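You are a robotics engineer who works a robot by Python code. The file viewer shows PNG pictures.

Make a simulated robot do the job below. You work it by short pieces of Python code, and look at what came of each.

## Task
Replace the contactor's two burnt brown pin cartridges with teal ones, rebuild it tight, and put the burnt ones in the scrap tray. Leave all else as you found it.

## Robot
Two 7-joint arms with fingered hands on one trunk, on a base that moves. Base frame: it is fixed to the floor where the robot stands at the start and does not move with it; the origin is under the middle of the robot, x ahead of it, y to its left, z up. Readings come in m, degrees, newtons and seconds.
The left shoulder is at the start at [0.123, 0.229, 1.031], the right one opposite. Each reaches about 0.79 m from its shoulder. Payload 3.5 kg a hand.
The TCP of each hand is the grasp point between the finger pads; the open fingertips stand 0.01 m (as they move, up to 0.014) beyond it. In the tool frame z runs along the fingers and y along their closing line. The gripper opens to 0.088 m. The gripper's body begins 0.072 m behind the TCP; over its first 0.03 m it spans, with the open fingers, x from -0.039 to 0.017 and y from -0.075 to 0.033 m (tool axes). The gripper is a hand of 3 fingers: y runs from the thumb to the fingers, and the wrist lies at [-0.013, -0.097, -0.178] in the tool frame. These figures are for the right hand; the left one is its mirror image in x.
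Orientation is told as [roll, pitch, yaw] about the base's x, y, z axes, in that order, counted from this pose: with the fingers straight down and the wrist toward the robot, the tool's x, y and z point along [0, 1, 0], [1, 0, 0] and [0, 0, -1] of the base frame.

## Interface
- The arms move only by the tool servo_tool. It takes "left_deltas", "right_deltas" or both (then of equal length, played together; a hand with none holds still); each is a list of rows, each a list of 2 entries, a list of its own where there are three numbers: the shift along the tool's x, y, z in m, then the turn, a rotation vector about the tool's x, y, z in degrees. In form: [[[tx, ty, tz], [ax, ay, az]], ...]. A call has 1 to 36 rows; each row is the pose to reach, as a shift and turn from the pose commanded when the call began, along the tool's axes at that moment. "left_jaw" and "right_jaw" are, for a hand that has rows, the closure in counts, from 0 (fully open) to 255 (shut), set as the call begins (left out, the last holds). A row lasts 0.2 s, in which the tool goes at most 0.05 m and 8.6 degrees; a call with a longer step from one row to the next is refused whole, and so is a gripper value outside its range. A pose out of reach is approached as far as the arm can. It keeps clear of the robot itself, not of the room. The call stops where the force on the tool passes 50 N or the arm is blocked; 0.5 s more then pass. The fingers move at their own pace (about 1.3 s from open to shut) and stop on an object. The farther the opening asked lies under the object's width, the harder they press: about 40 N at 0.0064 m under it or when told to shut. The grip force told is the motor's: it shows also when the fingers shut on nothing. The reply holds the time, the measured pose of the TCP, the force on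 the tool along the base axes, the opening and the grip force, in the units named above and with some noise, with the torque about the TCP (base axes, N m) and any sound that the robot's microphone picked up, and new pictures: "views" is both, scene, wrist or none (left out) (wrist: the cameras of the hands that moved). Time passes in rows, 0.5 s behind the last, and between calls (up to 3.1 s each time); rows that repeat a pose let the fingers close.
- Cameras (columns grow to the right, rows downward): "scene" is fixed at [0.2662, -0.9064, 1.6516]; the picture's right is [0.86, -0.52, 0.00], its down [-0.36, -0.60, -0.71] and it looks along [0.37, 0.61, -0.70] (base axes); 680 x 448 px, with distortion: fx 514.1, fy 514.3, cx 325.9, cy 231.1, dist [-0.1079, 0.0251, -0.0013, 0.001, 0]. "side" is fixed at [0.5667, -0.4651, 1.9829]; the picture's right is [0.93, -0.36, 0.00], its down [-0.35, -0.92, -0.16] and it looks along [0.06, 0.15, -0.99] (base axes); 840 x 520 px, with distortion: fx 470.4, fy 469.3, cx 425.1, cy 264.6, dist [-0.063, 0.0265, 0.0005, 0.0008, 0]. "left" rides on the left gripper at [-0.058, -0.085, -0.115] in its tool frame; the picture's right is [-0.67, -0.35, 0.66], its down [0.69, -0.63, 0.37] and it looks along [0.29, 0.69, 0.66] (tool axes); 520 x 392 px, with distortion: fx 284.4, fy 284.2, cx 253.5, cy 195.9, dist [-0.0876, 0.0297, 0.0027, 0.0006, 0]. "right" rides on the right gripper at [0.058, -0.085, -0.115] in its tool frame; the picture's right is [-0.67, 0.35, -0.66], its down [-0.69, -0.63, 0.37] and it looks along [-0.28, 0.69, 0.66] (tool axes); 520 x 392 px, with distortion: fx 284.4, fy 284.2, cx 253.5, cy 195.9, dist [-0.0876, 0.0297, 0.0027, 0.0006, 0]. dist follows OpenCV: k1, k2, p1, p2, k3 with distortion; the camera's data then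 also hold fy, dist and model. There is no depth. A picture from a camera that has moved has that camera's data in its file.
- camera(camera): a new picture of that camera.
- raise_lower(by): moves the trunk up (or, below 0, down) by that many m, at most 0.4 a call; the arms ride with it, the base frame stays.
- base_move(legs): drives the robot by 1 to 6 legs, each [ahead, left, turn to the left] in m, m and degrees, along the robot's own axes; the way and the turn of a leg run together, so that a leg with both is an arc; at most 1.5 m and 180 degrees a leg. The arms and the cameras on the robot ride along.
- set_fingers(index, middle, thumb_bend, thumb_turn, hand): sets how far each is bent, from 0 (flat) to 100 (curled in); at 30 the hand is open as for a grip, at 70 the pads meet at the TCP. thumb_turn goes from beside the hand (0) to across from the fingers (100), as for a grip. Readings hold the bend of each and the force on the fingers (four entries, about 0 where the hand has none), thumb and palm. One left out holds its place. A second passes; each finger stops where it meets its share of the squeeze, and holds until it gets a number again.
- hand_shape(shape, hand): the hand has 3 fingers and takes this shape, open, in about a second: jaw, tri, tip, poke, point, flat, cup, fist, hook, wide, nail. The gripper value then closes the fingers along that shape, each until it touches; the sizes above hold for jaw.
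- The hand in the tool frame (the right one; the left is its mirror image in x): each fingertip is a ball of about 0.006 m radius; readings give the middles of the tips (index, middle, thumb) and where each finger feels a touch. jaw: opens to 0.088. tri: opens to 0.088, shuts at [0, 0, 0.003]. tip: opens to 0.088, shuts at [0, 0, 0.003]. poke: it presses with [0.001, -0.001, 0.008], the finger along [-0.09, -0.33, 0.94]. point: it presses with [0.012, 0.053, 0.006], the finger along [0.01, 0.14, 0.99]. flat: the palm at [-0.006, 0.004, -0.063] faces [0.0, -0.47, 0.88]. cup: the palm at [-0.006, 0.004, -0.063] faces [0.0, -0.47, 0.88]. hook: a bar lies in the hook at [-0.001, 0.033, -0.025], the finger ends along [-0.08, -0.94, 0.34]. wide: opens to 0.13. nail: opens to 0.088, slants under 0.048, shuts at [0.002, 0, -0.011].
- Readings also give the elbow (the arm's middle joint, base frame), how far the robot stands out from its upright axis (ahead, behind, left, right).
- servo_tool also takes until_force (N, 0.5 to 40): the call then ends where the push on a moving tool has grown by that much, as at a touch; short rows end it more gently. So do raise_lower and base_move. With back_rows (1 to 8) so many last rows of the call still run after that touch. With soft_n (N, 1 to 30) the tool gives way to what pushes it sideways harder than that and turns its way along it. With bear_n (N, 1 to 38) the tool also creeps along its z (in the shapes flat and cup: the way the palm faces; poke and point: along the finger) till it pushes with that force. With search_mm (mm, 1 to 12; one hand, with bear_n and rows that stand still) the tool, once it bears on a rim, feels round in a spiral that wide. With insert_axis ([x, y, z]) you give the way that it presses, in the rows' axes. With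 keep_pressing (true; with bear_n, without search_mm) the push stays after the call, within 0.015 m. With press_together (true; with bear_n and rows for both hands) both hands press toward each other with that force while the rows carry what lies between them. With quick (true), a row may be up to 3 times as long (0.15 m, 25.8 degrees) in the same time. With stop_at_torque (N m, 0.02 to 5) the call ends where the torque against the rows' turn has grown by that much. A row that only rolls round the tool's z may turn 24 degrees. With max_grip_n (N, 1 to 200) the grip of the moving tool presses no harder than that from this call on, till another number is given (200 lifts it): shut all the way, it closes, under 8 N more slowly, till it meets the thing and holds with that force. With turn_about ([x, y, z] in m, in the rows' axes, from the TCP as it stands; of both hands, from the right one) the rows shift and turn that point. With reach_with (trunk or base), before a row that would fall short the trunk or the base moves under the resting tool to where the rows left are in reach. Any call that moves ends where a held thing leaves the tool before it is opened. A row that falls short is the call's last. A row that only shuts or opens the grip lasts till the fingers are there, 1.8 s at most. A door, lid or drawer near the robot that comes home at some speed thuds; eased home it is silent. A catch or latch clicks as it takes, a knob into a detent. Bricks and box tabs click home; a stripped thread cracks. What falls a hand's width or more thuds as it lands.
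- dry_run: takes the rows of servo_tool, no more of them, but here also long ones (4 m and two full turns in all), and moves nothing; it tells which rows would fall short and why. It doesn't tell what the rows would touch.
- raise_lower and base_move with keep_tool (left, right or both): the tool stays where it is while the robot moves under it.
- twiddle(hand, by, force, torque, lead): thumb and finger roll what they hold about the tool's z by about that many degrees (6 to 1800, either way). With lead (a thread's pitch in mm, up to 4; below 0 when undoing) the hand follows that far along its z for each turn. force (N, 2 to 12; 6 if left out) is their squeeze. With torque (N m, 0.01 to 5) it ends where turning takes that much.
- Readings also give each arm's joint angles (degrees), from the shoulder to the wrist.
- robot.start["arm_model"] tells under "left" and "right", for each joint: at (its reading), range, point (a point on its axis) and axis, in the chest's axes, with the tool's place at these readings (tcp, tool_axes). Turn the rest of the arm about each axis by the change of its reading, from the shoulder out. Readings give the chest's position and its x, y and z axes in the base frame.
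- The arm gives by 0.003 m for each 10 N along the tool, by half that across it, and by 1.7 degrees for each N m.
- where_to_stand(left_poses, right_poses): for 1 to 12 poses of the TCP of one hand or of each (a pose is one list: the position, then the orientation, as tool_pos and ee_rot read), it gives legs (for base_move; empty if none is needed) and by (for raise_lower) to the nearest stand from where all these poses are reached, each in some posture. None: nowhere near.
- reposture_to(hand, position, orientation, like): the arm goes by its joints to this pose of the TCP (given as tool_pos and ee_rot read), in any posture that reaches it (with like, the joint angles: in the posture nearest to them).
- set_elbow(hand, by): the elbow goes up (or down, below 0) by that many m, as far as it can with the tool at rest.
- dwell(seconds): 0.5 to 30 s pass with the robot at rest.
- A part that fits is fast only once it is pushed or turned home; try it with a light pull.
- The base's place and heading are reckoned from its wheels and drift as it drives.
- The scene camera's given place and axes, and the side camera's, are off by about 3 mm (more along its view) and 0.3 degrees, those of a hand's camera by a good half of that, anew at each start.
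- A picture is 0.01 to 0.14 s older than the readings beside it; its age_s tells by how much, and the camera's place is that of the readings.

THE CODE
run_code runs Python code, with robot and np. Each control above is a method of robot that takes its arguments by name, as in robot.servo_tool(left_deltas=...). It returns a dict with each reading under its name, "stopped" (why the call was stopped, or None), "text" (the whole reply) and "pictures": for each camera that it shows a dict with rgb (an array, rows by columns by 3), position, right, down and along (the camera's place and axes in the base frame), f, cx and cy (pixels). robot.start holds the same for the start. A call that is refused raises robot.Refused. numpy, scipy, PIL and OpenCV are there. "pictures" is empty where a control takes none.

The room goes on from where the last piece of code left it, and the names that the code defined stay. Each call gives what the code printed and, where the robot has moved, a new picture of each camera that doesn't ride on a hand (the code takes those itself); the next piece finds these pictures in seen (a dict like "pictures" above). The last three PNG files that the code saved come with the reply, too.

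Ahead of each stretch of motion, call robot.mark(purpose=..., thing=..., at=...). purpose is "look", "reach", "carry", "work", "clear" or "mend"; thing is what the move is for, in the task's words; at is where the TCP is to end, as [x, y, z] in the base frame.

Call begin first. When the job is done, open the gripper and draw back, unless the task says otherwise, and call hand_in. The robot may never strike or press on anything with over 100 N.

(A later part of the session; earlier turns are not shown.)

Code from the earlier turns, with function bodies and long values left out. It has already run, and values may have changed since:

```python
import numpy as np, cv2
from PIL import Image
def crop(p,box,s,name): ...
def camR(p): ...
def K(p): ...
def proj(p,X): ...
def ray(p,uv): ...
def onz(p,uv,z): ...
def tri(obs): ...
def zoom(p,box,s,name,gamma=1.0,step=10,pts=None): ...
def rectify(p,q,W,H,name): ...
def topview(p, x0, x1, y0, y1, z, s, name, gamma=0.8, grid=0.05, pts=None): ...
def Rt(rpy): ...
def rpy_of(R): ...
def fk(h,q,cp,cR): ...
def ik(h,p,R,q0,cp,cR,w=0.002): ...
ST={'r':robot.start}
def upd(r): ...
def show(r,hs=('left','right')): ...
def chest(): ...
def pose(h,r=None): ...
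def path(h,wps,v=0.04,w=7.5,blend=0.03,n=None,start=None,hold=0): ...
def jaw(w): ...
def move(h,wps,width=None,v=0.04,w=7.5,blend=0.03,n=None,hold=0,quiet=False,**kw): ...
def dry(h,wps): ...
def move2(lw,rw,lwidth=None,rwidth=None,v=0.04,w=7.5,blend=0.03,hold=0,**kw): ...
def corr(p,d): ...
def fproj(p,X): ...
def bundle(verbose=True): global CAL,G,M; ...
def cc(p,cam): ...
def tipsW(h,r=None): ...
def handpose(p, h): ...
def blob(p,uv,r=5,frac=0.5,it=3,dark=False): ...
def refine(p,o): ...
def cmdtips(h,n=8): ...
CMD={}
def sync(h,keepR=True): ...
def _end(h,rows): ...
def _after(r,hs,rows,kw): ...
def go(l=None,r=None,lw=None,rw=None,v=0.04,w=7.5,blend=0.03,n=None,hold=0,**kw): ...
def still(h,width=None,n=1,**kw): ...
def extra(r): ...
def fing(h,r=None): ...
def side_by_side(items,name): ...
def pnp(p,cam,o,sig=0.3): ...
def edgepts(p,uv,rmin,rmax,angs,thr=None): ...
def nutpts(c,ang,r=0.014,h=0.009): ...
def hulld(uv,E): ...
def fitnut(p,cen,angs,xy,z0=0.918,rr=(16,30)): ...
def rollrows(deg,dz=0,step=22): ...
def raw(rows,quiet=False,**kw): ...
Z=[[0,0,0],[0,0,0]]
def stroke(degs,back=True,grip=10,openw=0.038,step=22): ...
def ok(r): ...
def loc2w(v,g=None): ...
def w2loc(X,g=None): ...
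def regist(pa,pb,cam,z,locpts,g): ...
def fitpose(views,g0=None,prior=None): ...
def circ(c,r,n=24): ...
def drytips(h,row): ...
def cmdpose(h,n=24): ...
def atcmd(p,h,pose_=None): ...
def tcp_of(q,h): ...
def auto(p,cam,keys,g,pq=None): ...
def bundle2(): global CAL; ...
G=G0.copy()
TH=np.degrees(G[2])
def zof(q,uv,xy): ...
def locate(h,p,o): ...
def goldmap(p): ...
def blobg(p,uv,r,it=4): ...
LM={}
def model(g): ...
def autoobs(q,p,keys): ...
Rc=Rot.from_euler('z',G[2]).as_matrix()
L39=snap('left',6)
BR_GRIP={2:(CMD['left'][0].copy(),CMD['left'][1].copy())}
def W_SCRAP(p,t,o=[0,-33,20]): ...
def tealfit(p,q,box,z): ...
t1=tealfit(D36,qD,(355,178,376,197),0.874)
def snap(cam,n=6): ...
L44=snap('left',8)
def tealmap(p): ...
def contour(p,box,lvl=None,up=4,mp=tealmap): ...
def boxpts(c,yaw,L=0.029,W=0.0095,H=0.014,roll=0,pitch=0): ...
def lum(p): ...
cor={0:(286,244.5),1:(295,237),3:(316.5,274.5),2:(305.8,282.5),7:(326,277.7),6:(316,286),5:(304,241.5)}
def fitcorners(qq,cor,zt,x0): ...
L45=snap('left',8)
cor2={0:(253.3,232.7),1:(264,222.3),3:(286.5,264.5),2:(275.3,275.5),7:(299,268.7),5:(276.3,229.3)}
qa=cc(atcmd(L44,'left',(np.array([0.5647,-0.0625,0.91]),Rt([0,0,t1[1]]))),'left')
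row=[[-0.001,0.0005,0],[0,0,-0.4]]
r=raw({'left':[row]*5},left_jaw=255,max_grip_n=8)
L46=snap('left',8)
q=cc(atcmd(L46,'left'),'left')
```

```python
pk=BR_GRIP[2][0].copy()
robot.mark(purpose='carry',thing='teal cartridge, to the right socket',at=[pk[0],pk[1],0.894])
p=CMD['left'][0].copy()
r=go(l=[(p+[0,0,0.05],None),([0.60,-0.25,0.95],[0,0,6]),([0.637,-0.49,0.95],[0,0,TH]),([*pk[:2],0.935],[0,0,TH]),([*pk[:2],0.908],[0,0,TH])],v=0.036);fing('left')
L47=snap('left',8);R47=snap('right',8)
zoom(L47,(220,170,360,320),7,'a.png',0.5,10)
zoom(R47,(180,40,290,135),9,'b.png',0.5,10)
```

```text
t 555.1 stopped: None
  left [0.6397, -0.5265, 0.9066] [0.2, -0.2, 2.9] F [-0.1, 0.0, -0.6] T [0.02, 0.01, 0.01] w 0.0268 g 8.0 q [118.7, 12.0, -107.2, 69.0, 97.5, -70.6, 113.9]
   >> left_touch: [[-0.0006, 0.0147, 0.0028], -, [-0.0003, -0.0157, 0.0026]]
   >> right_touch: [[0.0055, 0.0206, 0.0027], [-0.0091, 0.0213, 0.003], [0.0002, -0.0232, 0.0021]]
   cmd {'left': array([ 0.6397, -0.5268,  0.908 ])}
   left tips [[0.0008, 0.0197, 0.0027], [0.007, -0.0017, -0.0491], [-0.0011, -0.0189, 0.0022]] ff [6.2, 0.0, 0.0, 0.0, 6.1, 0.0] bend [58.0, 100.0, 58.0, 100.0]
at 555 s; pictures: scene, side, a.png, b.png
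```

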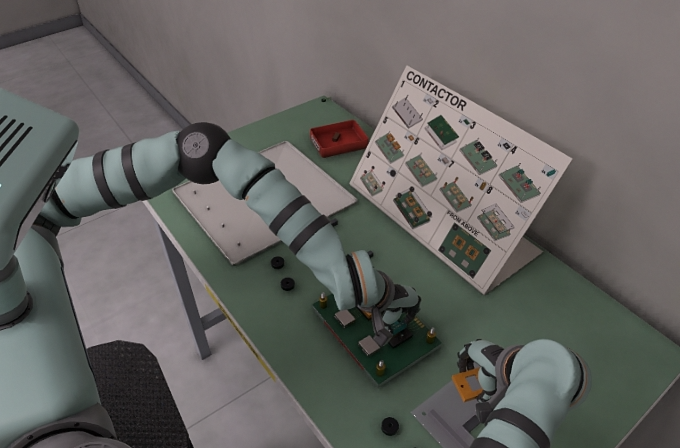

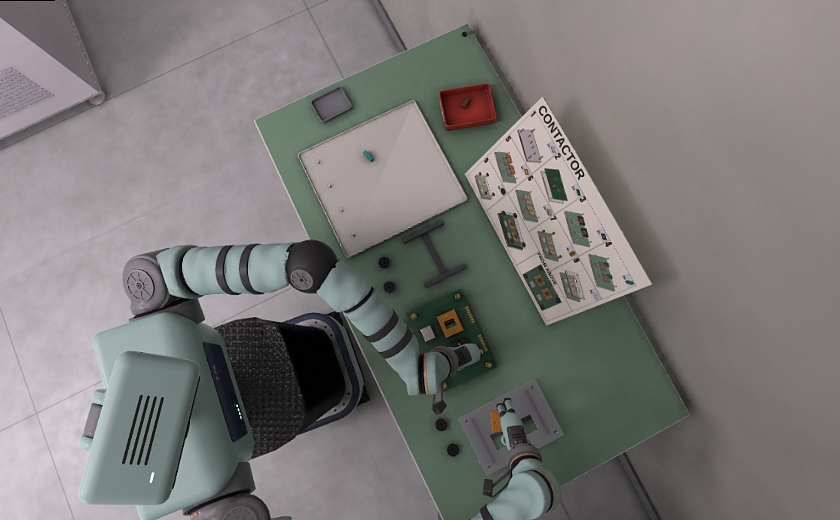

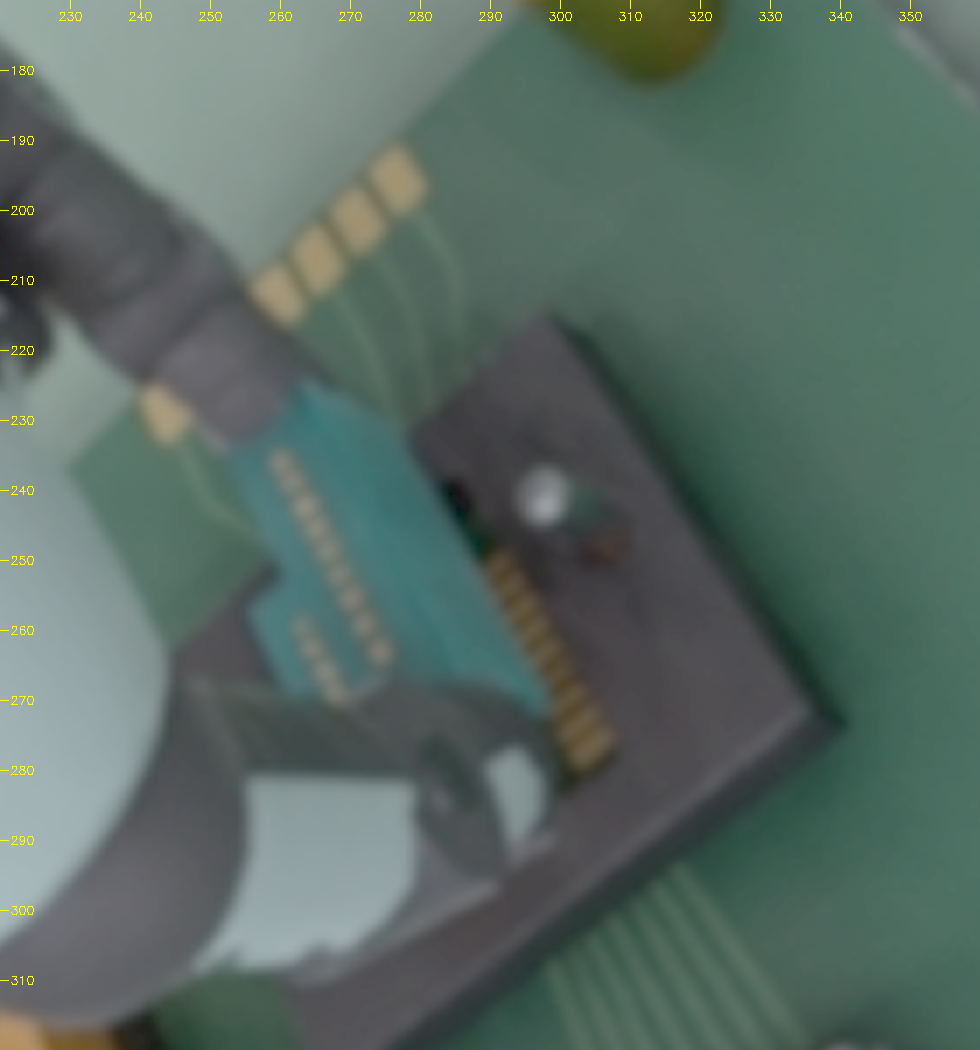

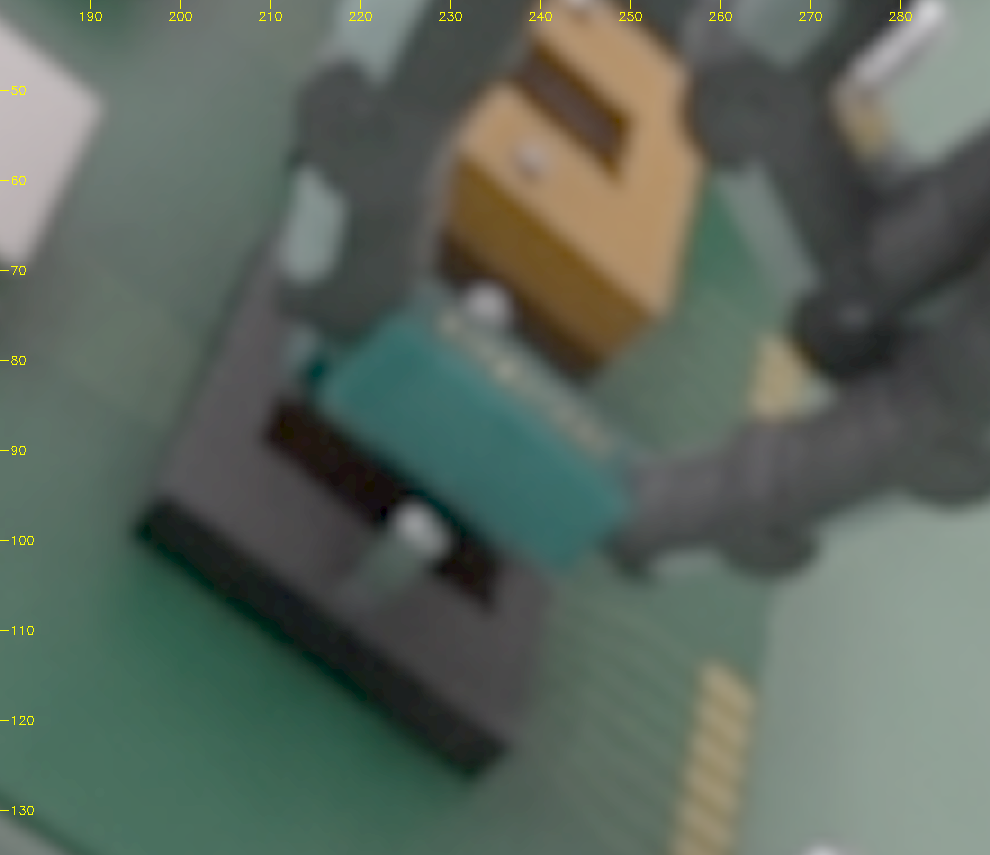

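```python
LM['s2nr']=(-0.0078,-0.0620,0.8853);LM['s2fr']=(0.0353,-0.0620,0.8853);M=model(G)
qL,eL,bL=locate('left',L47,{'d4':(297.5,240.7),'q7':(276.8,195.7),'q6':(271,201.6),'q5':(265.4,207.2),'s2nr':(335.3,270.3),'s2fr':(298,214.7)})
qR,eR,bR=locate('right',R47,{'d2':(239,57.6),'d3':(234,74.3),'d4':(226.2,98.8),'s2nr':(197.7,95.3),'s2fr':(236.3,123),'D':(152.3,46),'C':(272,137)})
for k,(a,b) in {'cart bot NR':((298.7,271.5),(215,84)),'cart bot FR':((275.3,230),(242.5,103.5)),'pocket NR':((308.5,277.3),(209,88.5)),'pocket FR':((286,238),(234.5,107.8)),'dot near':((274.2,263),(230,76)),'dot far':((260.2,236),(246.7,89))}.items():
    X,e=tri([(qL,a),(qR,b)]);print(k,w2loc(X),e)
print('pocket by plane',w2loc(onz(qL,(308.5,277.3),0.8853)),w2loc(onz(qL,(286,238),0.8853)))
```

```text
pnp [-0.0002 -0.0006  0.      0.0039  0.0013  0.0011] 1.1
true-cmd [ 0.0008 -0.0007  0.0004] [-0.08 -0.08  2.85]
pnp [ 0.0014  0.0002  0.0007 -0.0014 -0.0024 -0.0014] 0.88
true-cmd [0.0013 0.0002 0.0001] [ 0.    0.17 75.05]
cart bot NR [-0.0002 -0.0479  0.8954] [array([-0.3, -0.2]), array([-0.2, -0. ])]
cart bot FR [ 0.0298 -0.0485  0.8971] [array([-0.7, -0.5]), array([-0.6,  0. ])]
pocket NR [-0.0017 -0.0477  0.8872] [array([-0.9, -0.7]), array([-0.7, -0.1])]
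pocket FR [ 0.0277 -0.0478  0.8872] [array([-1. , -0.7]), array([-0.8, -0. ])]
dot near [ 0.0054 -0.0438  0.9085] [array([-0.5, -0.4]), array([-0.4, -0. ])]
dot far [ 0.0242 -0.0439  0.9092] [array([-0.4, -0.3]), array([-0.3,  0. ])]
pocket by plane [-0.0014 -0.0472  0.8853] [ 0.0282 -0.0474  0.8853]
at 555 s; pictures: none, as the robot has not moved
```

```python
p=CMD['left'][0]+Rc@[-0.0013,0.001,0]
r=go(l=[([*p[:2],0.899],None)],v=0.004)
L48=snap('left',8);R48=snap('right',8)
zoom(L48,(230,180,340,300),9,'a.png',0.5,10)
zoom(R48,(190,55,270,130),12,'b.png',0.5,10)
```

```text
t 556.0 stopped: None
  left [0.637, -0.5255, 0.8985] [0.2, -0.1, 2.9] F [-0.5, 0.8, -0.9] T [0.0, 0.01, 0.02] w 0.0268 g 7.8 q [118.1, 11.8, -107.7, 69.5, 96.5, -70.1, 114.9]
   >> left_touch: [[0.0006, 0.0152, 0.0027], -, [-0.0005, -0.0149, 0.0021]]
   >> right_touch: [[0.0054, 0.021, 0.0031], [-0.0085, 0.0214, 0.0027], [0.0003, -0.0228, 0.0015]]
   cmd {'left': array([ 0.6384, -0.5259,  0.899 ])}
at 556 s; pictures: scene, side, a.png, b.png
```

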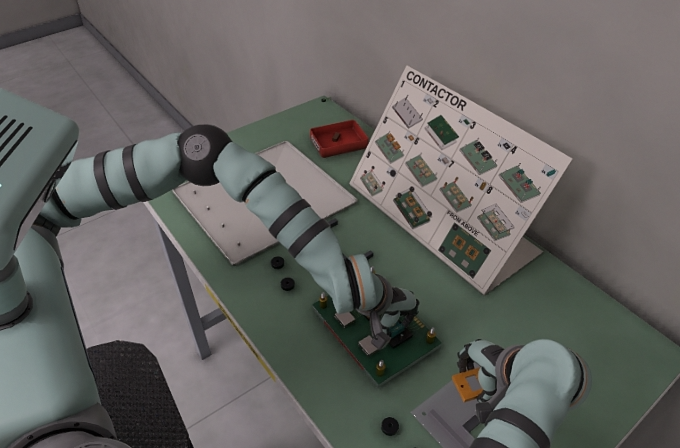

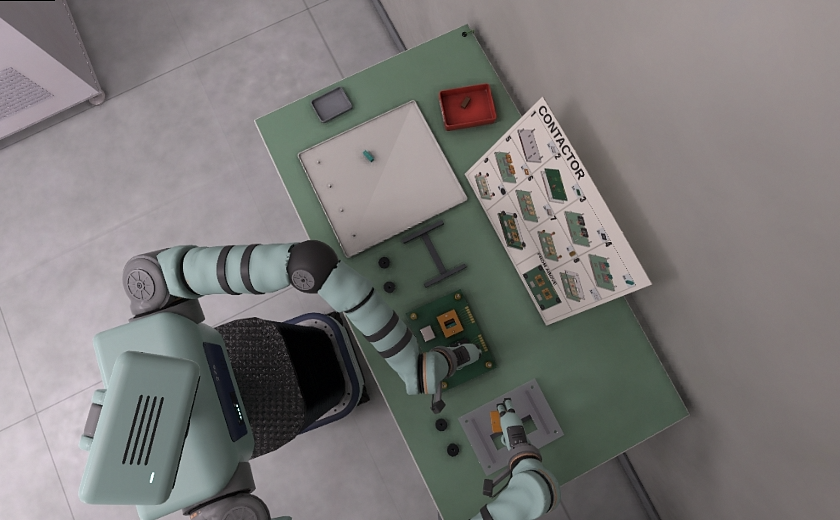

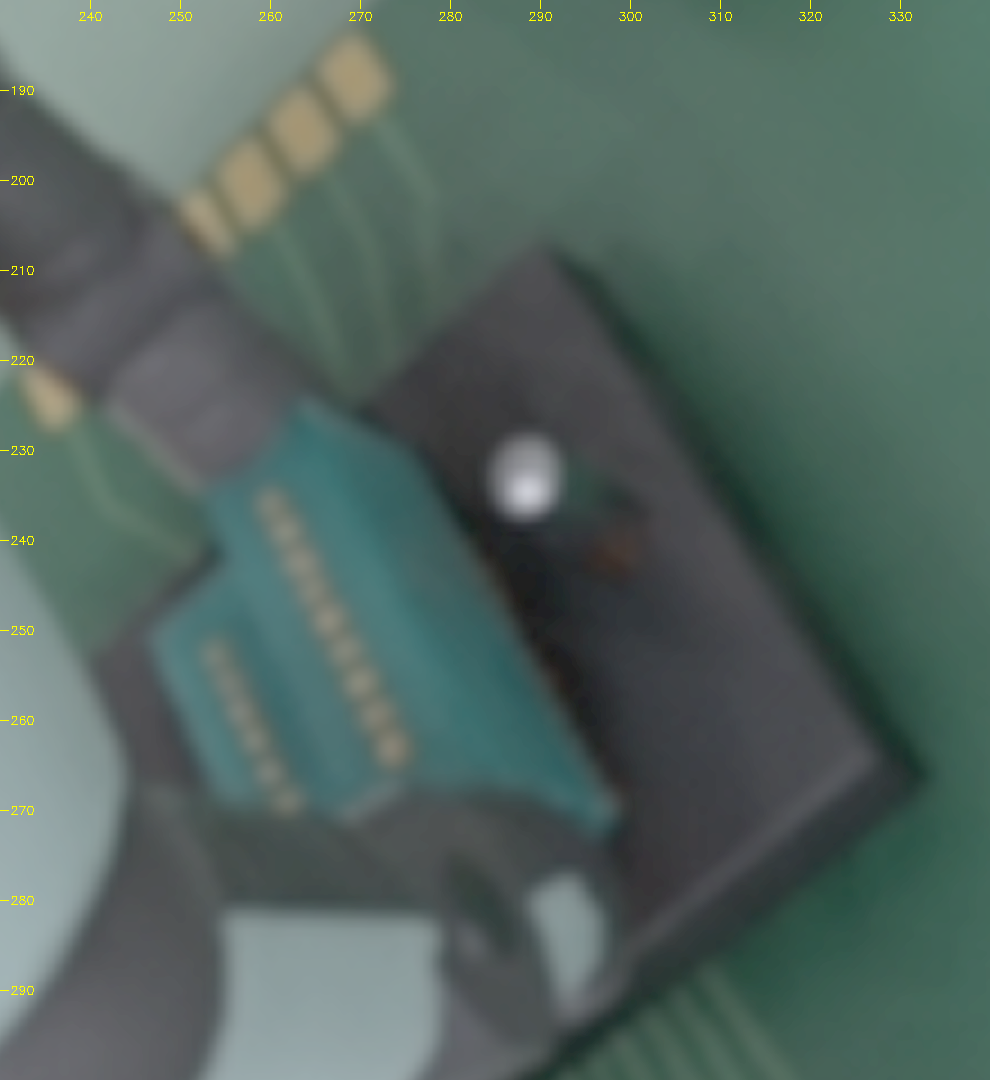

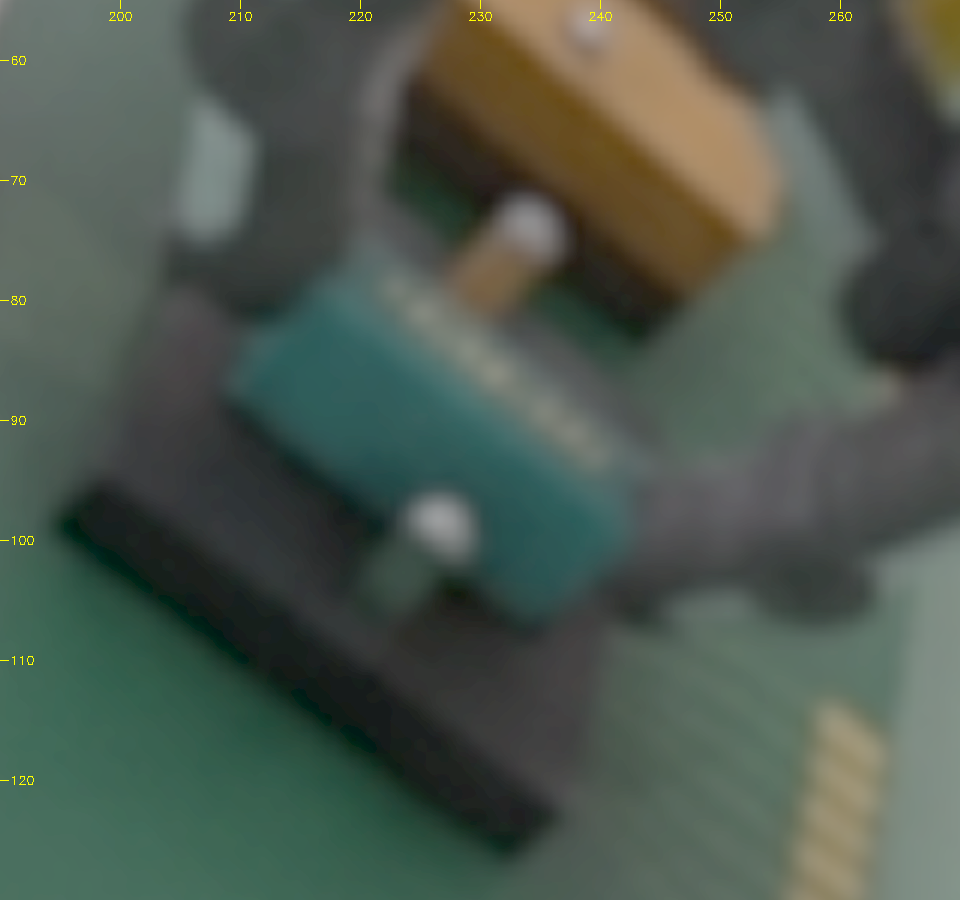

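```python
import inspect
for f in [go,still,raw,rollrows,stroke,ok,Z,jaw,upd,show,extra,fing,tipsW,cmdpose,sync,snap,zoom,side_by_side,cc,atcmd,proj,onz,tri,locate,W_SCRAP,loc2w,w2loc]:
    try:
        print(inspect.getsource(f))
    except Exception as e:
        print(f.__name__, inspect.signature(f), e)
print(cmdpose('left'),cmdpose('right'))
```

```text
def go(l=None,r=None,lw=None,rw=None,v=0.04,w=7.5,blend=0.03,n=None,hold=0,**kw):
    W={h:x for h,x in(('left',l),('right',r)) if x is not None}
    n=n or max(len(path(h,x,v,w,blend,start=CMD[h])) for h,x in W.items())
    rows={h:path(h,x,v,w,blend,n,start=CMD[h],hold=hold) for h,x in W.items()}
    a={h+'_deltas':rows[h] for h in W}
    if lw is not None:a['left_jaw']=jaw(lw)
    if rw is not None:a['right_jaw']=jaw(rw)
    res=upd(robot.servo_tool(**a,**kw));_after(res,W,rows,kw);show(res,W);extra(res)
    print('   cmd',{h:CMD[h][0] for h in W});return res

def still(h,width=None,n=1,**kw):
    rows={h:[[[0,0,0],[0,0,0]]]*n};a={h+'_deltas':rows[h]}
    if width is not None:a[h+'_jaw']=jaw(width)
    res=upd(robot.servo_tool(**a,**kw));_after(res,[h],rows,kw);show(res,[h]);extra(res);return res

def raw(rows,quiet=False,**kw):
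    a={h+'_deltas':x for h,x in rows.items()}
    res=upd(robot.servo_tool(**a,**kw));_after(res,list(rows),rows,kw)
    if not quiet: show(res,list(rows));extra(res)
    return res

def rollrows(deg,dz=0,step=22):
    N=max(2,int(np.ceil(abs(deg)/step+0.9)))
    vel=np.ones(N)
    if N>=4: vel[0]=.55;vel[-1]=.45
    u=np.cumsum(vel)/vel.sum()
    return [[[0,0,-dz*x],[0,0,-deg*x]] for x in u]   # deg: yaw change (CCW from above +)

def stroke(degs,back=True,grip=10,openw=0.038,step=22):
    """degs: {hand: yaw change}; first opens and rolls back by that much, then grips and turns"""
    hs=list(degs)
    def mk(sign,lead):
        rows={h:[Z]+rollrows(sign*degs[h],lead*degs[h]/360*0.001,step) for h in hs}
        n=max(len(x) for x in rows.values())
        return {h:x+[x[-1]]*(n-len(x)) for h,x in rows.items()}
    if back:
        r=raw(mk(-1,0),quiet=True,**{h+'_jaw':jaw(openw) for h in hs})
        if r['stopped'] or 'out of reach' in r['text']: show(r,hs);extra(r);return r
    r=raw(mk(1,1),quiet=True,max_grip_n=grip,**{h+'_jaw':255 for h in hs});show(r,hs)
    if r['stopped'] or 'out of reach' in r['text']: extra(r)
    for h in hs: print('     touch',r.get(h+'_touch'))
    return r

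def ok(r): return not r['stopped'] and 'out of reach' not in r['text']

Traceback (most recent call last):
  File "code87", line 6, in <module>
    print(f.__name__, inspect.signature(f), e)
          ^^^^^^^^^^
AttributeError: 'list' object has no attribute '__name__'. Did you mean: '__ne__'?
at 556 s; pictures: none, as the robot has not moved
```

```python
print(cmdpose('left'),cmdpose('right'))
```

```text
left cmdpose [ 0.6379 -0.5261  0.8993] [-0.03 -0.03  3.11] rms 0.93 23
right cmdpose [ 0.6645 -0.6849  0.929 ] [ 0.22 -0.14 74.84] rms 0.92 19
(array([ 0.6379, -0.5261,  0.8993]), array([[-0.0542,  0.9985,  0.0005],
       [ 0.9985,  0.0542, -0.0005],
       [-0.0005,  0.0005, -1.    ]])) (array([ 0.6645, -0.6849,  0.929 ]), array([[-0.9652,  0.2615, -0.0031],
       [ 0.2615,  0.9652,  0.0034],
       [ 0.0038,  0.0025, -1.    ]]))
at 556 s; pictures: scene, side
```

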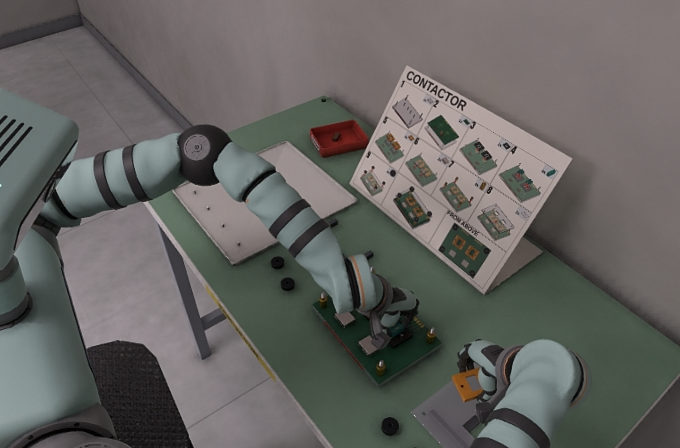

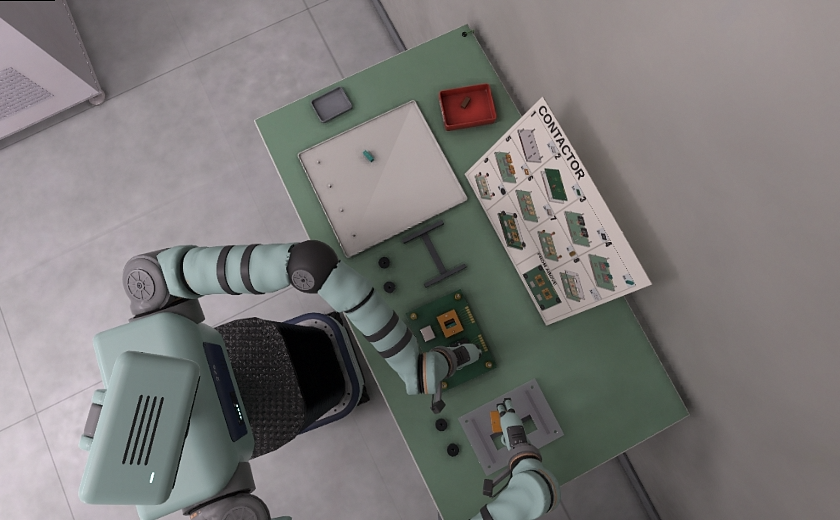

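```python
L49=snap('left');R49=snap('right')
Image.fromarray(np.hstack([L49['rgb'],R49['rgb']])).save('a.png')
qL=atcmd(L49,'left');qR=atcmd(R49,'right')
c=loc2w([0.0134,-0.043,0.886])
uL=proj(qL,c)[0].astype(int);uR=proj(qR,c)[0].astype(int);print(uL,uR,c)
side_by_side([(L49,(uL[0]-55,uL[1]-55,uL[0]+55,uL[1]+45),6,0.7),(R49,(uR[0]-40,uR[1]-45,uR[0]+40,uR[1]+30),8,0.7)],'b.png')
fing('left');show(ST['r'])
```

```text
[280 250] [223  97] [ 0.6395 -0.5267  0.886 ]
   left tips [[0.0008, 0.0197, 0.0027], [0.007, -0.0017, -0.0491], [-0.0011, -0.0189, 0.0022]] ff [6.2, 0.0, 0.0, 0.0, 6.3, 0.0] bend [58.0, 100.0, 58.0, 100.0]
t 556.0 stopped: None
  left [0.637, -0.5255, 0.8985] [0.2, -0.1, 2.9] F [-0.5, 0.8, -0.9] T [0.0, 0.01, 0.02] w 0.0268 g 7.8 q [118.1, 11.8, -107.7, 69.5, 96.5, -70.1, 114.9]
  right [0.6653, -0.6859, 0.929] [0.3, -0.3, 75.0] F [0.5, 0.3, -1.0] T [0.0, 0.02, -0.02] w 0.0367 g 14.9 q [73.2, 60.5, -49.7, 67.0, 137.2, -89.0, -32.2]
at 556 s; pictures: a.png, b.png
```

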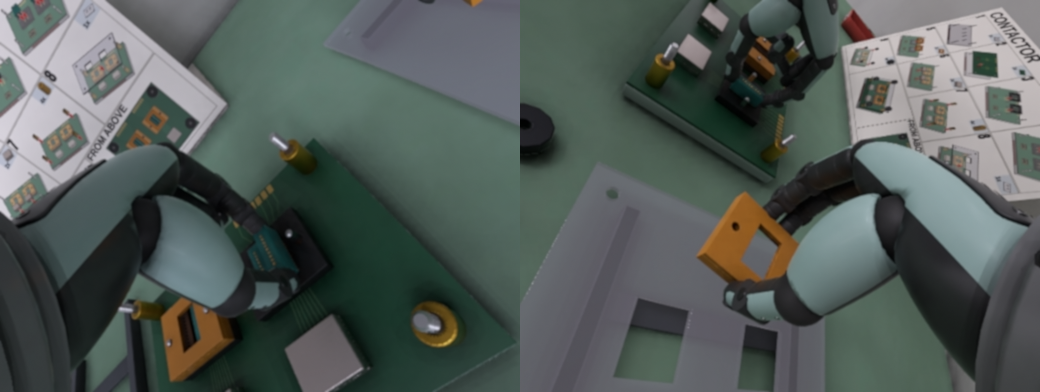

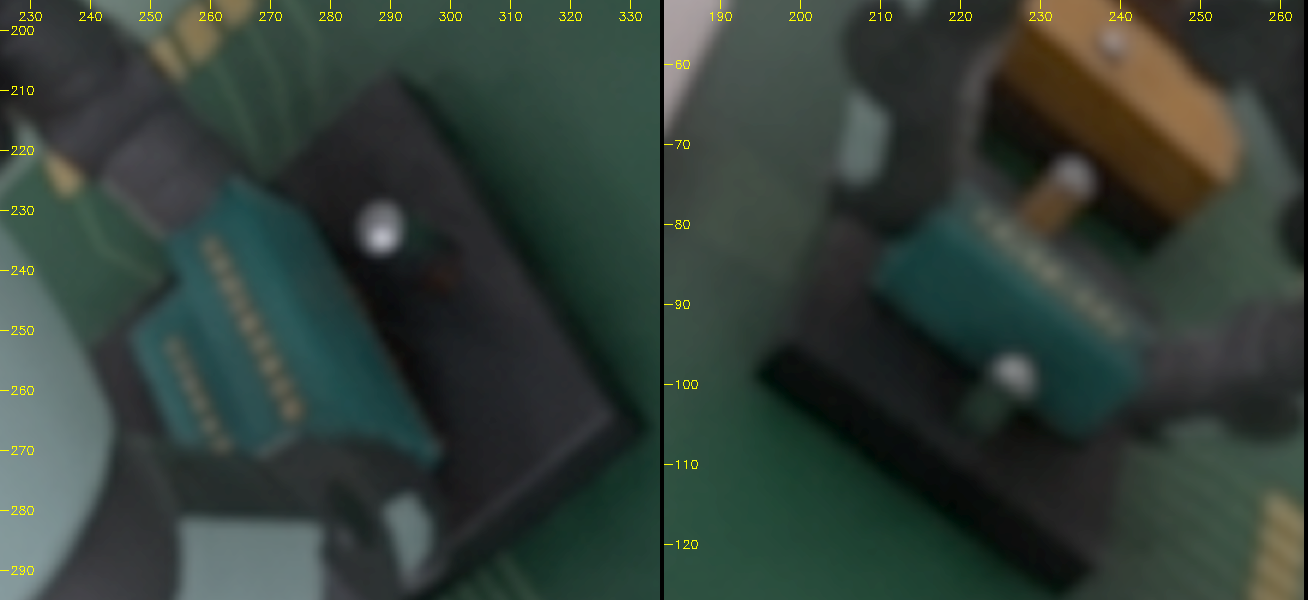

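```python
p=CMD['left'][0].copy()
robot.mark(purpose='carry',thing='teal cartridge',at=[p[0]+0.0003,p[1],0.8935])
r=go(l=[(p+[0.0003,0,-0.001],None),([p[0]+0.0003,p[1],0.8935],None)],v=0.0012,blend=0,until_force=2.5)
fing('left')
L50=snap('left');R50=snap('right')
side_by_side([(L50,(uL[0]-55,uL[1]-55,uL[0]+55,uL[1]+45),6,0.7),(R50,(uR[0]-40,uR[1]-45,uR[0]+40,uR[1]+30),8,0.7)],'b.png')
```

```text
t 558.1 stopped: stopped in row 7 (left hand): the force on the tool changed by as much as was asked; the commanded pose now lies on the row's line, as far along as the tool got
  left [0.6386, -0.526, 0.8937] [0.2, -0.2, 2.9] F [0.4, 1.6, -0.1] T [0.02, -0.01, 0.0] w 0.0268 g 8.3 q [117.8, 11.6, -107.8, 69.5, 96.0, -69.9, 115.2]
   >> left_touch: [[-0.0001, 0.0162, 0.003], -, [0.0001, -0.014, 0.0017]]
   >> right_touch: [[0.0055, 0.0207, 0.003], [-0.01, 0.0212, 0.0029], [0.0004, -0.0229, 0.002]]
   >> stopped in row 7 (left hand): the force on the tool changed by as much as was asked; the commanded pose now lies on the row's line, as far along as the tool got
   cmd {'left': array([ 0.638 , -0.5258,  0.8949])}
   left tips [[0.0008, 0.0197, 0.0027], [0.007, -0.0017, -0.0491], [-0.0011, -0.0189, 0.0022]] ff [6.7, 0.0, 0.1, 0.1, 5.7, 0.1] bend [58.0, 100.0, 58.0, 100.0]
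at 558 s; pictures: scene, side, b.png
```

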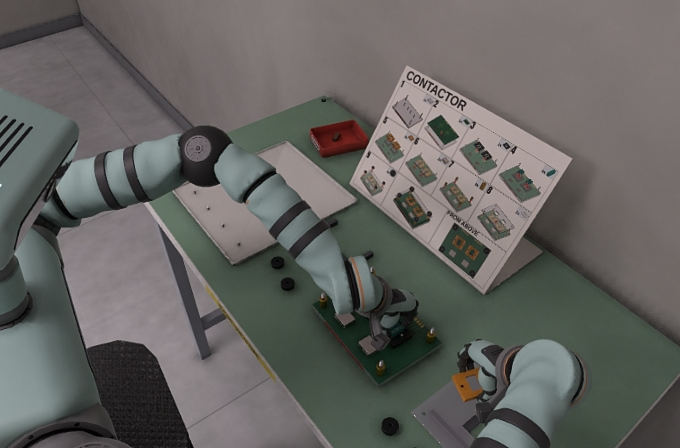

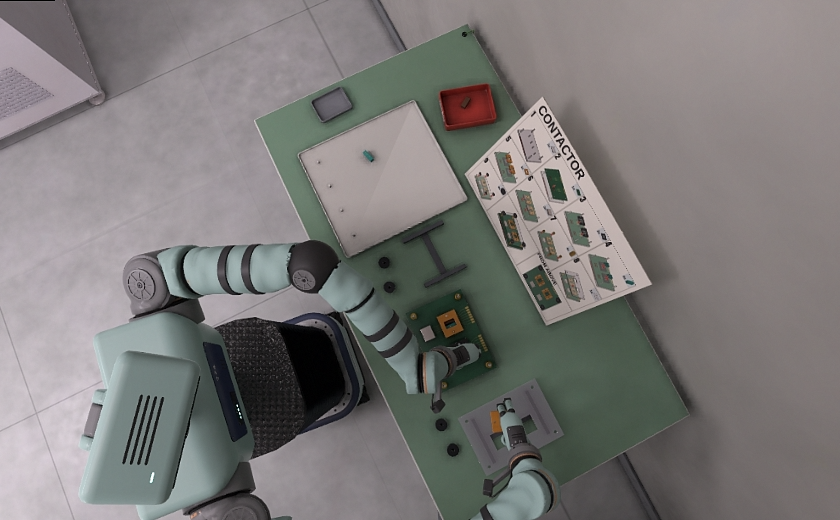

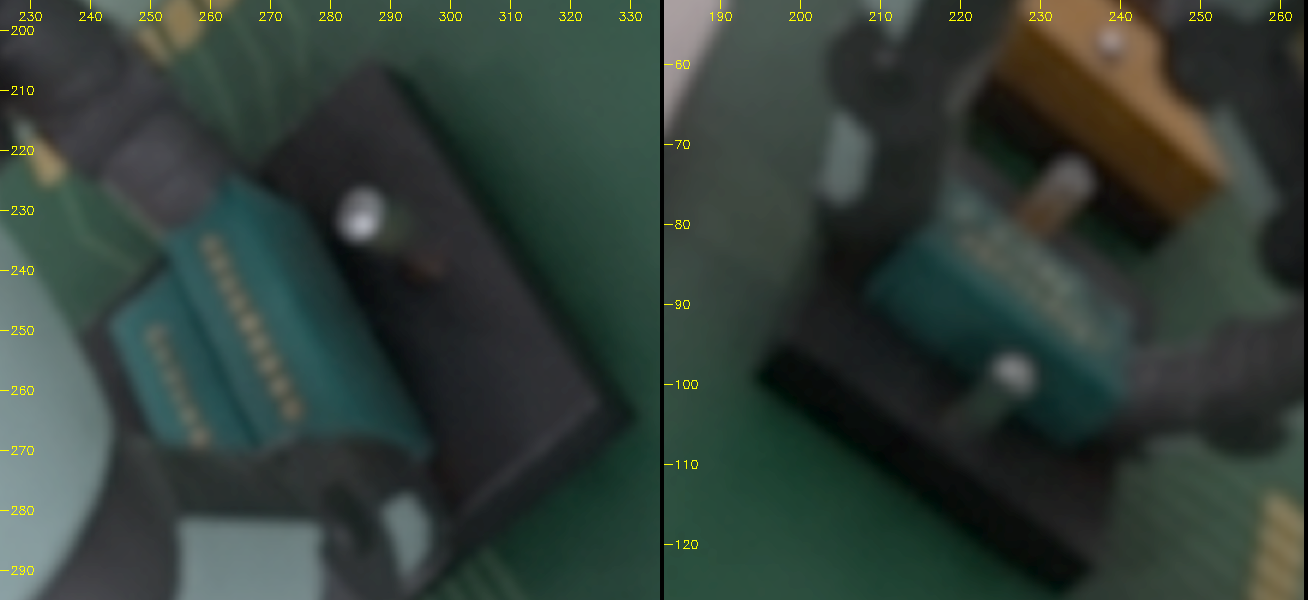

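```python
p=CMD['left'][0].copy()
robot.mark(purpose='work',thing='teal cartridge',at=[p[0],p[1],0.892])
r=go(l=[([p[0],p[1],0.8915],None)],v=0.001,blend=0,until_force=6)
fing('left')
L51=snap('left');R51=snap('right')
side_by_side([(L51,(uL[0]-55,uL[1]-55,uL[0]+55,uL[1]+45),6,0.7),(R51,(uR[0]-40,uR[1]-45,uR[0]+40,uR[1]+30),8,0.7)],'b.png')
```

```text
t 559.6 stopped: stopped in row 5 (left hand): the force on the tool changed by as much as was asked; the commanded pose now lies on the row's line, as far along as the tool got
  left [0.6405, -0.5257, 0.8948] [0.2, -0.2, 2.9] F [0.6, -1.4, 1.8] T [0.03, -0.02, 0.01] w 0.0267 g 7.5 q [117.6, 11.6, -107.7, 69.3, 95.9, -69.9, 114.9]
   >> left_touch: [[-0.0003, 0.0159, 0.0038], -, [-0.0003, -0.0148, 0.0028]]
   >> right_touch: [[0.0054, 0.0208, 0.0031], [-0.0091, 0.0211, 0.0029], [0.0004, -0.023, 0.002]]
   >> stopped in row 5 (left hand): the force on the tool changed by as much as was asked; the commanded pose now lies on the row's line, as far along as the tool got
   cmd {'left': array([ 0.638 , -0.5258,  0.8947])}
   left tips [[0.0008, 0.0197, 0.0027], [0.007, -0.0017, -0.0491], [-0.0011, -0.0189, 0.0022]] ff [7.7, 0.1, 0.0, 0.0, 7.2, 0.0] bend [58.0, 100.0, 58.0, 100.0]
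at 560 s; pictures: scene, side, b.png
```

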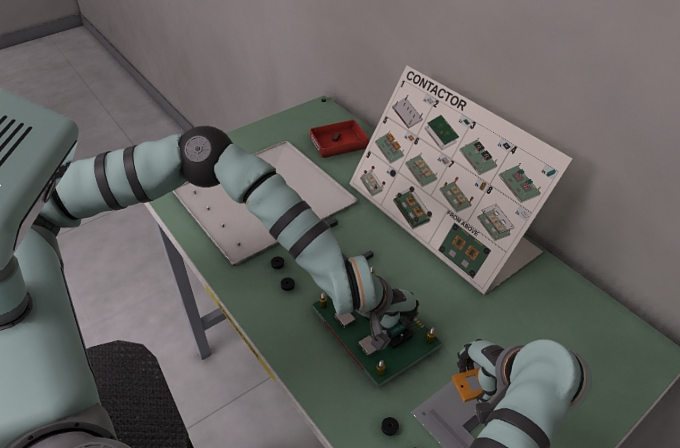

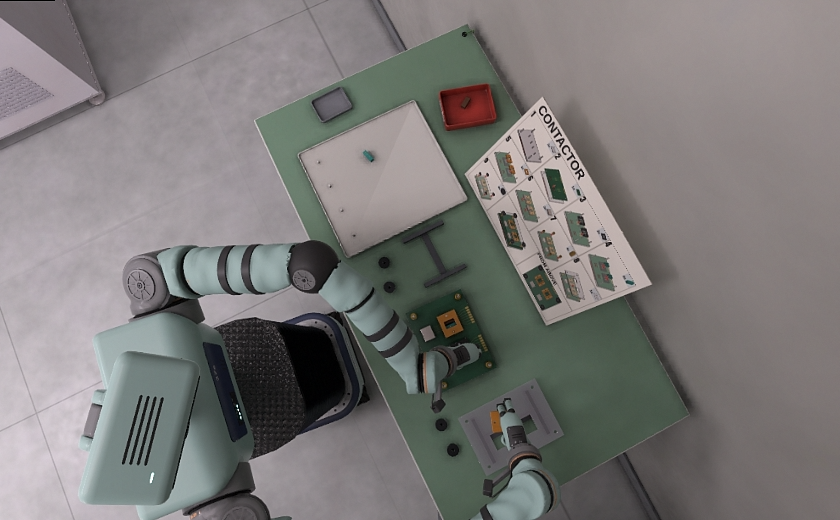

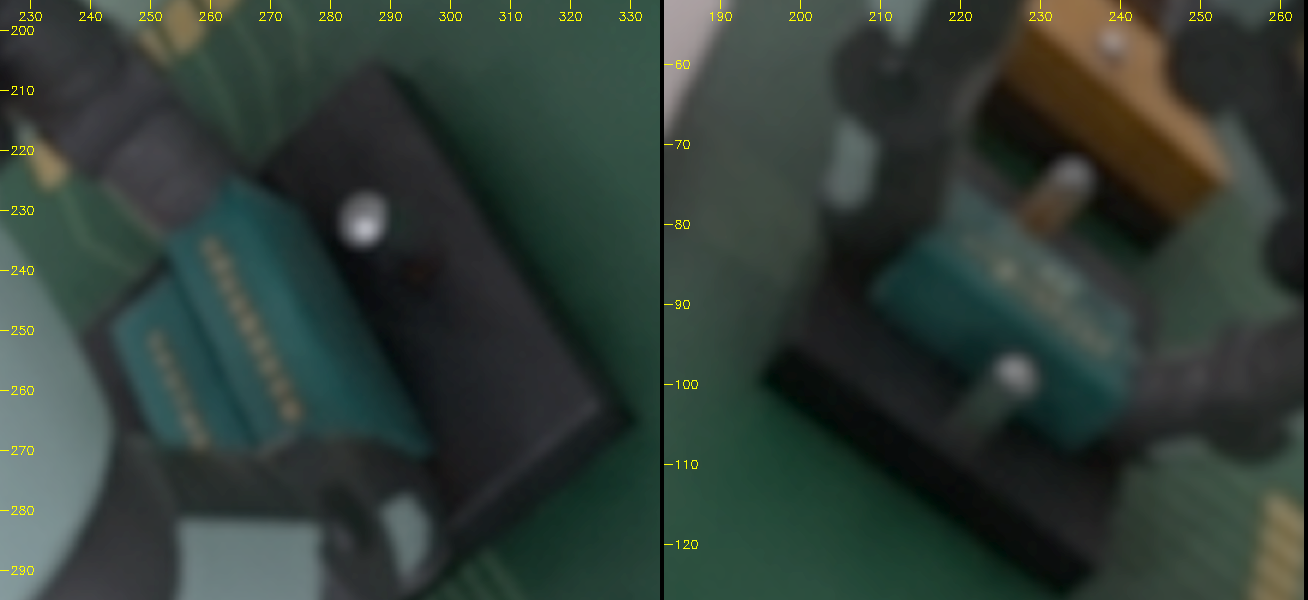

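```python
print({k:np.round(v,4) for k,v in M.items()})
zoom(L51,(240,100,480,370),4,'a.png',0.7,20,pts=proj(atcmd(L51,'left'),[M[k] for k in M]))
zoom(L51,(235,215,305,285),14,'b.png',0.6,5)
```

```text
{'A': array([ 0.5631, -0.4022,  0.9154]), 'B': array([ 0.6754, -0.3962,  0.9154]), 'C': array([ 0.6845, -0.5667,  0.9154]), 'D': array([ 0.5722, -0.5727,  0.9154]), 'd1': array([ 0.6346, -0.4276,  0.8954]), 'd2': array([ 0.6367, -0.4677,  0.8954]), 'd3': array([ 0.6384, -0.4998,  0.8954]), 'd4': array([ 0.6406, -0.5398,  0.8954]), 'brdA': array([ 0.5466, -0.3887,  0.8765]), 'brdD': array([ 0.5573, -0.588 ,  0.8765]), 'p1': array([ 0.6882, -0.4266,  0.8765]), 'q1': array([ 0.6921, -0.4991,  0.8765]), 'p2': array([ 0.6885, -0.4326,  0.8765]), 'q2': array([ 0.6924, -0.5051,  0.8765]), 'p3': array([ 0.6889, -0.4387,  0.8765]), 'q3': array([ 0.6927, -0.5112,  0.8765]), 'p4': array([ 0.6892, -0.4447,  0.8765]), 'q4': array([ 0.6931, -0.5172,  0.8765]), 'p5': array([ 0.6895, -0.4508,  0.8765]), 'q5': array([ 0.6934, -0.5233,  0.8765]), 'p6': array([ 0.6898, -0.4568,  0.8765]), 'q6': array([ 0.6937, -0.5293,  0.8765]), 'p7': array([ 0.6902, -0.4629,  0.8765]), 'q7': array([ 0.694 , -0.5354,  0.8765]), 'brdC': array([ 0.701 , -0.5805,  0.8765]), 'brdB': array([ 0.6904, -0.3808,  0.8765]), 's2nr': array([ 0.6193, -0.5468,  0.8853]), 's2fr': array([ 0.6624, -0.5445,  0.8853])}
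at 560 s; pictures: a.png, b.png
```

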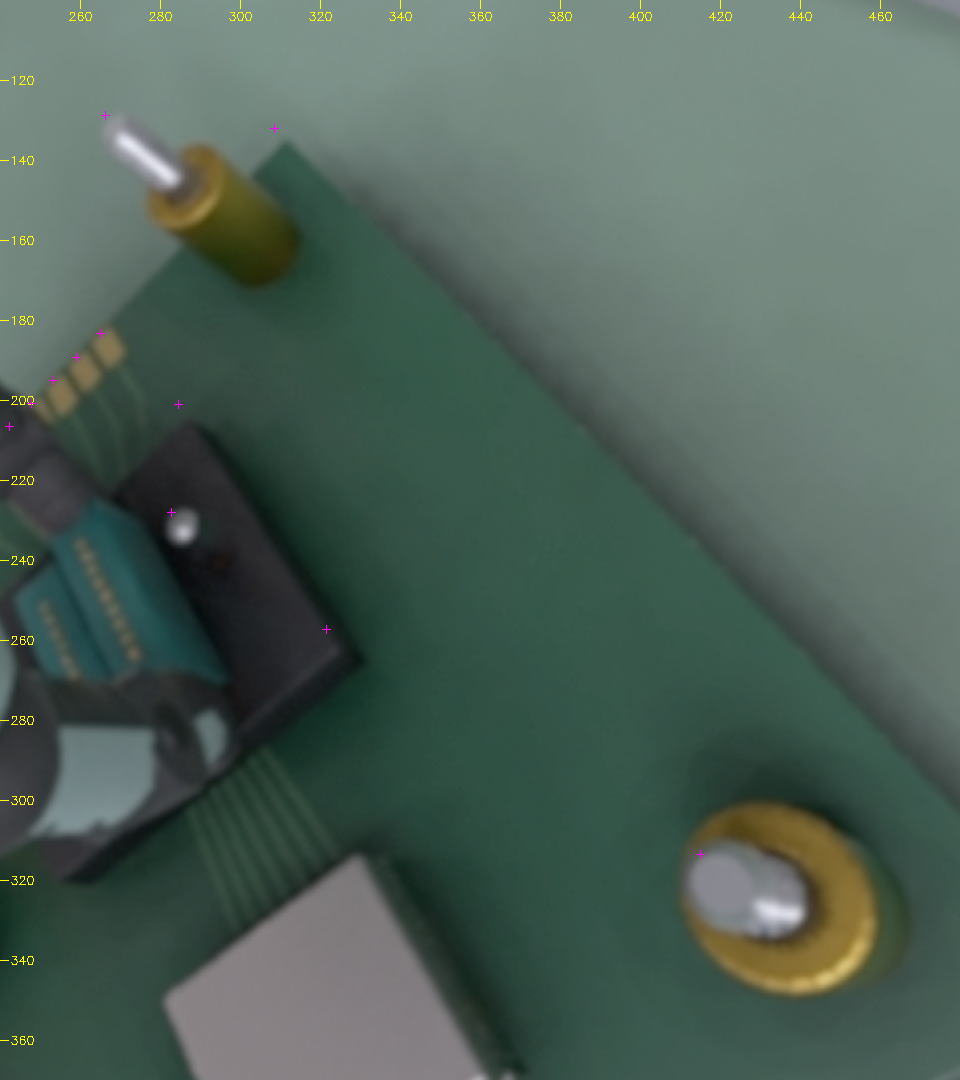

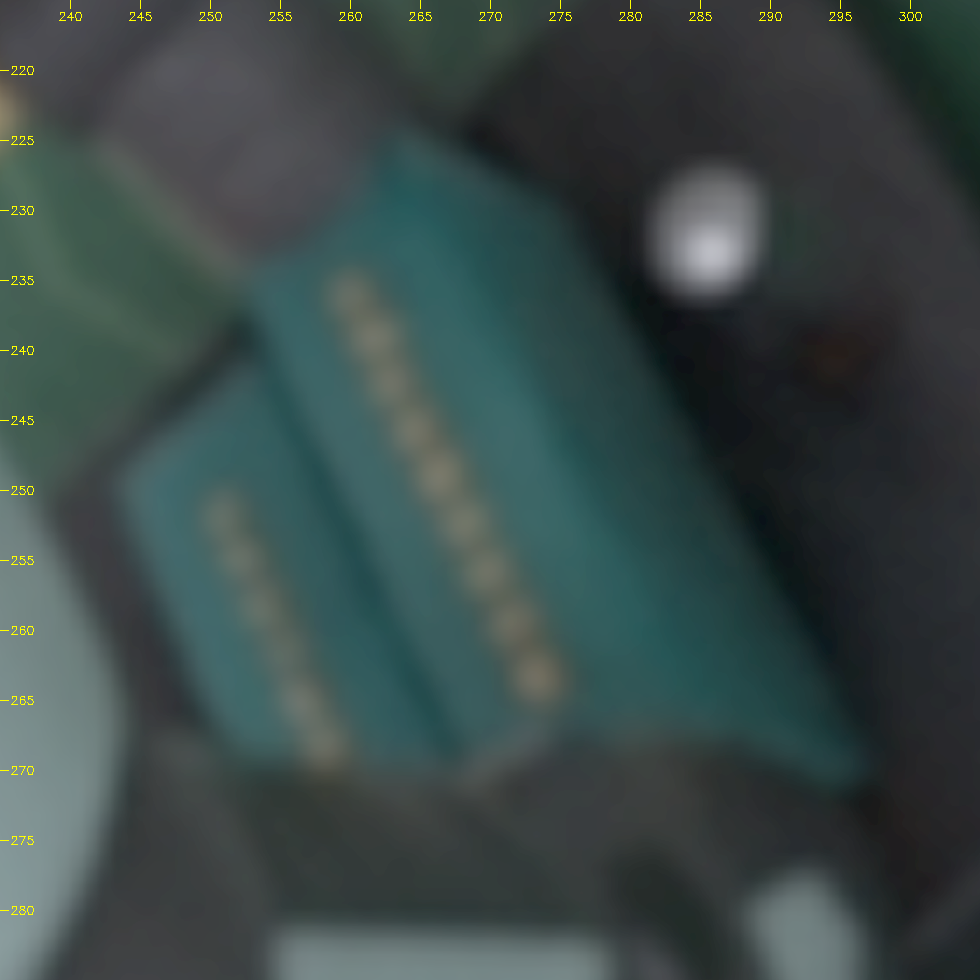

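```python
q,e,b=locate('left',L51,{'C':(269.5,133),'D':(419,320.5),'d4':(285.3,231.3),'brdC':(311.5,135.5),'q7':(267,186.5),'q6':(261,193),'s2fr':(288,205.3),'s2nr':(325,262)})
for z in(0.8915,0.893,0.8945,0.896,0.8975):
    print(z,[w2loc(onz(q,uv,z))[:2].round(4) for uv in[(263.5,224.5),(252.5,234.5),(259.8,236),(273.5,263.5)]])
print('neigh',[w2loc(onz(q,uv,0.8915))[:2].round(4) for uv in[(243.3,249.5),(251,252),(258.3,268.5)]])
print('bottom',[w2loc(onz(q,uv,0.8853))[:2].round(4) for uv in[(274.5,230),(297,270),(285.5,250)]])
side_by_side([(L49,(245,215,305,285),9,0.6,5),(L51,(245,215,305,285),9,0.6,5)],'a.png')
side_by_side([(R49,(200,65,250,115),12,0.6,5),(R51,(200,65,250,115),12,0.6,5)],'b.png')
```

```text
pnp [-0.0012 -0.001  -0.0004  0.0036 -0.0002 -0.0005] 0.91
true-cmd [ 0.0012 -0.0003  0.0016] [-0.11 -0.18  3.  ]
0.8915 [array([ 0.0317, -0.045 ]), array([ 0.0321, -0.0356]), array([ 0.0273, -0.0395]), array([ 0.007 , -0.0395])]
0.893 [array([ 0.0304, -0.0457]), array([ 0.0307, -0.0364]), array([ 0.0261, -0.0403]), array([ 0.006 , -0.0403])]
0.8945 [array([ 0.0291, -0.0464]), array([ 0.0294, -0.0372]), array([ 0.0248, -0.041 ]), array([ 0.005, -0.041])]
0.896 [array([ 0.0278, -0.0471]), array([ 0.0281, -0.038 ]), array([ 0.0236, -0.0418]), array([ 0.004 , -0.0418])]
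0.8975 [array([ 0.0265, -0.0478]), array([ 0.0268, -0.0388]), array([ 0.0223, -0.0425]), array([ 0.003 , -0.0426])]
neigh [array([ 0.0285, -0.0255]), array([ 0.0231, -0.0297]), array([ 0.0111, -0.0297])]
bottom [array([ 0.028 , -0.0469]), array([-0.0015, -0.047 ]), array([ 0.0125, -0.0468])]
at 560 s; pictures: a.png, b.png
```

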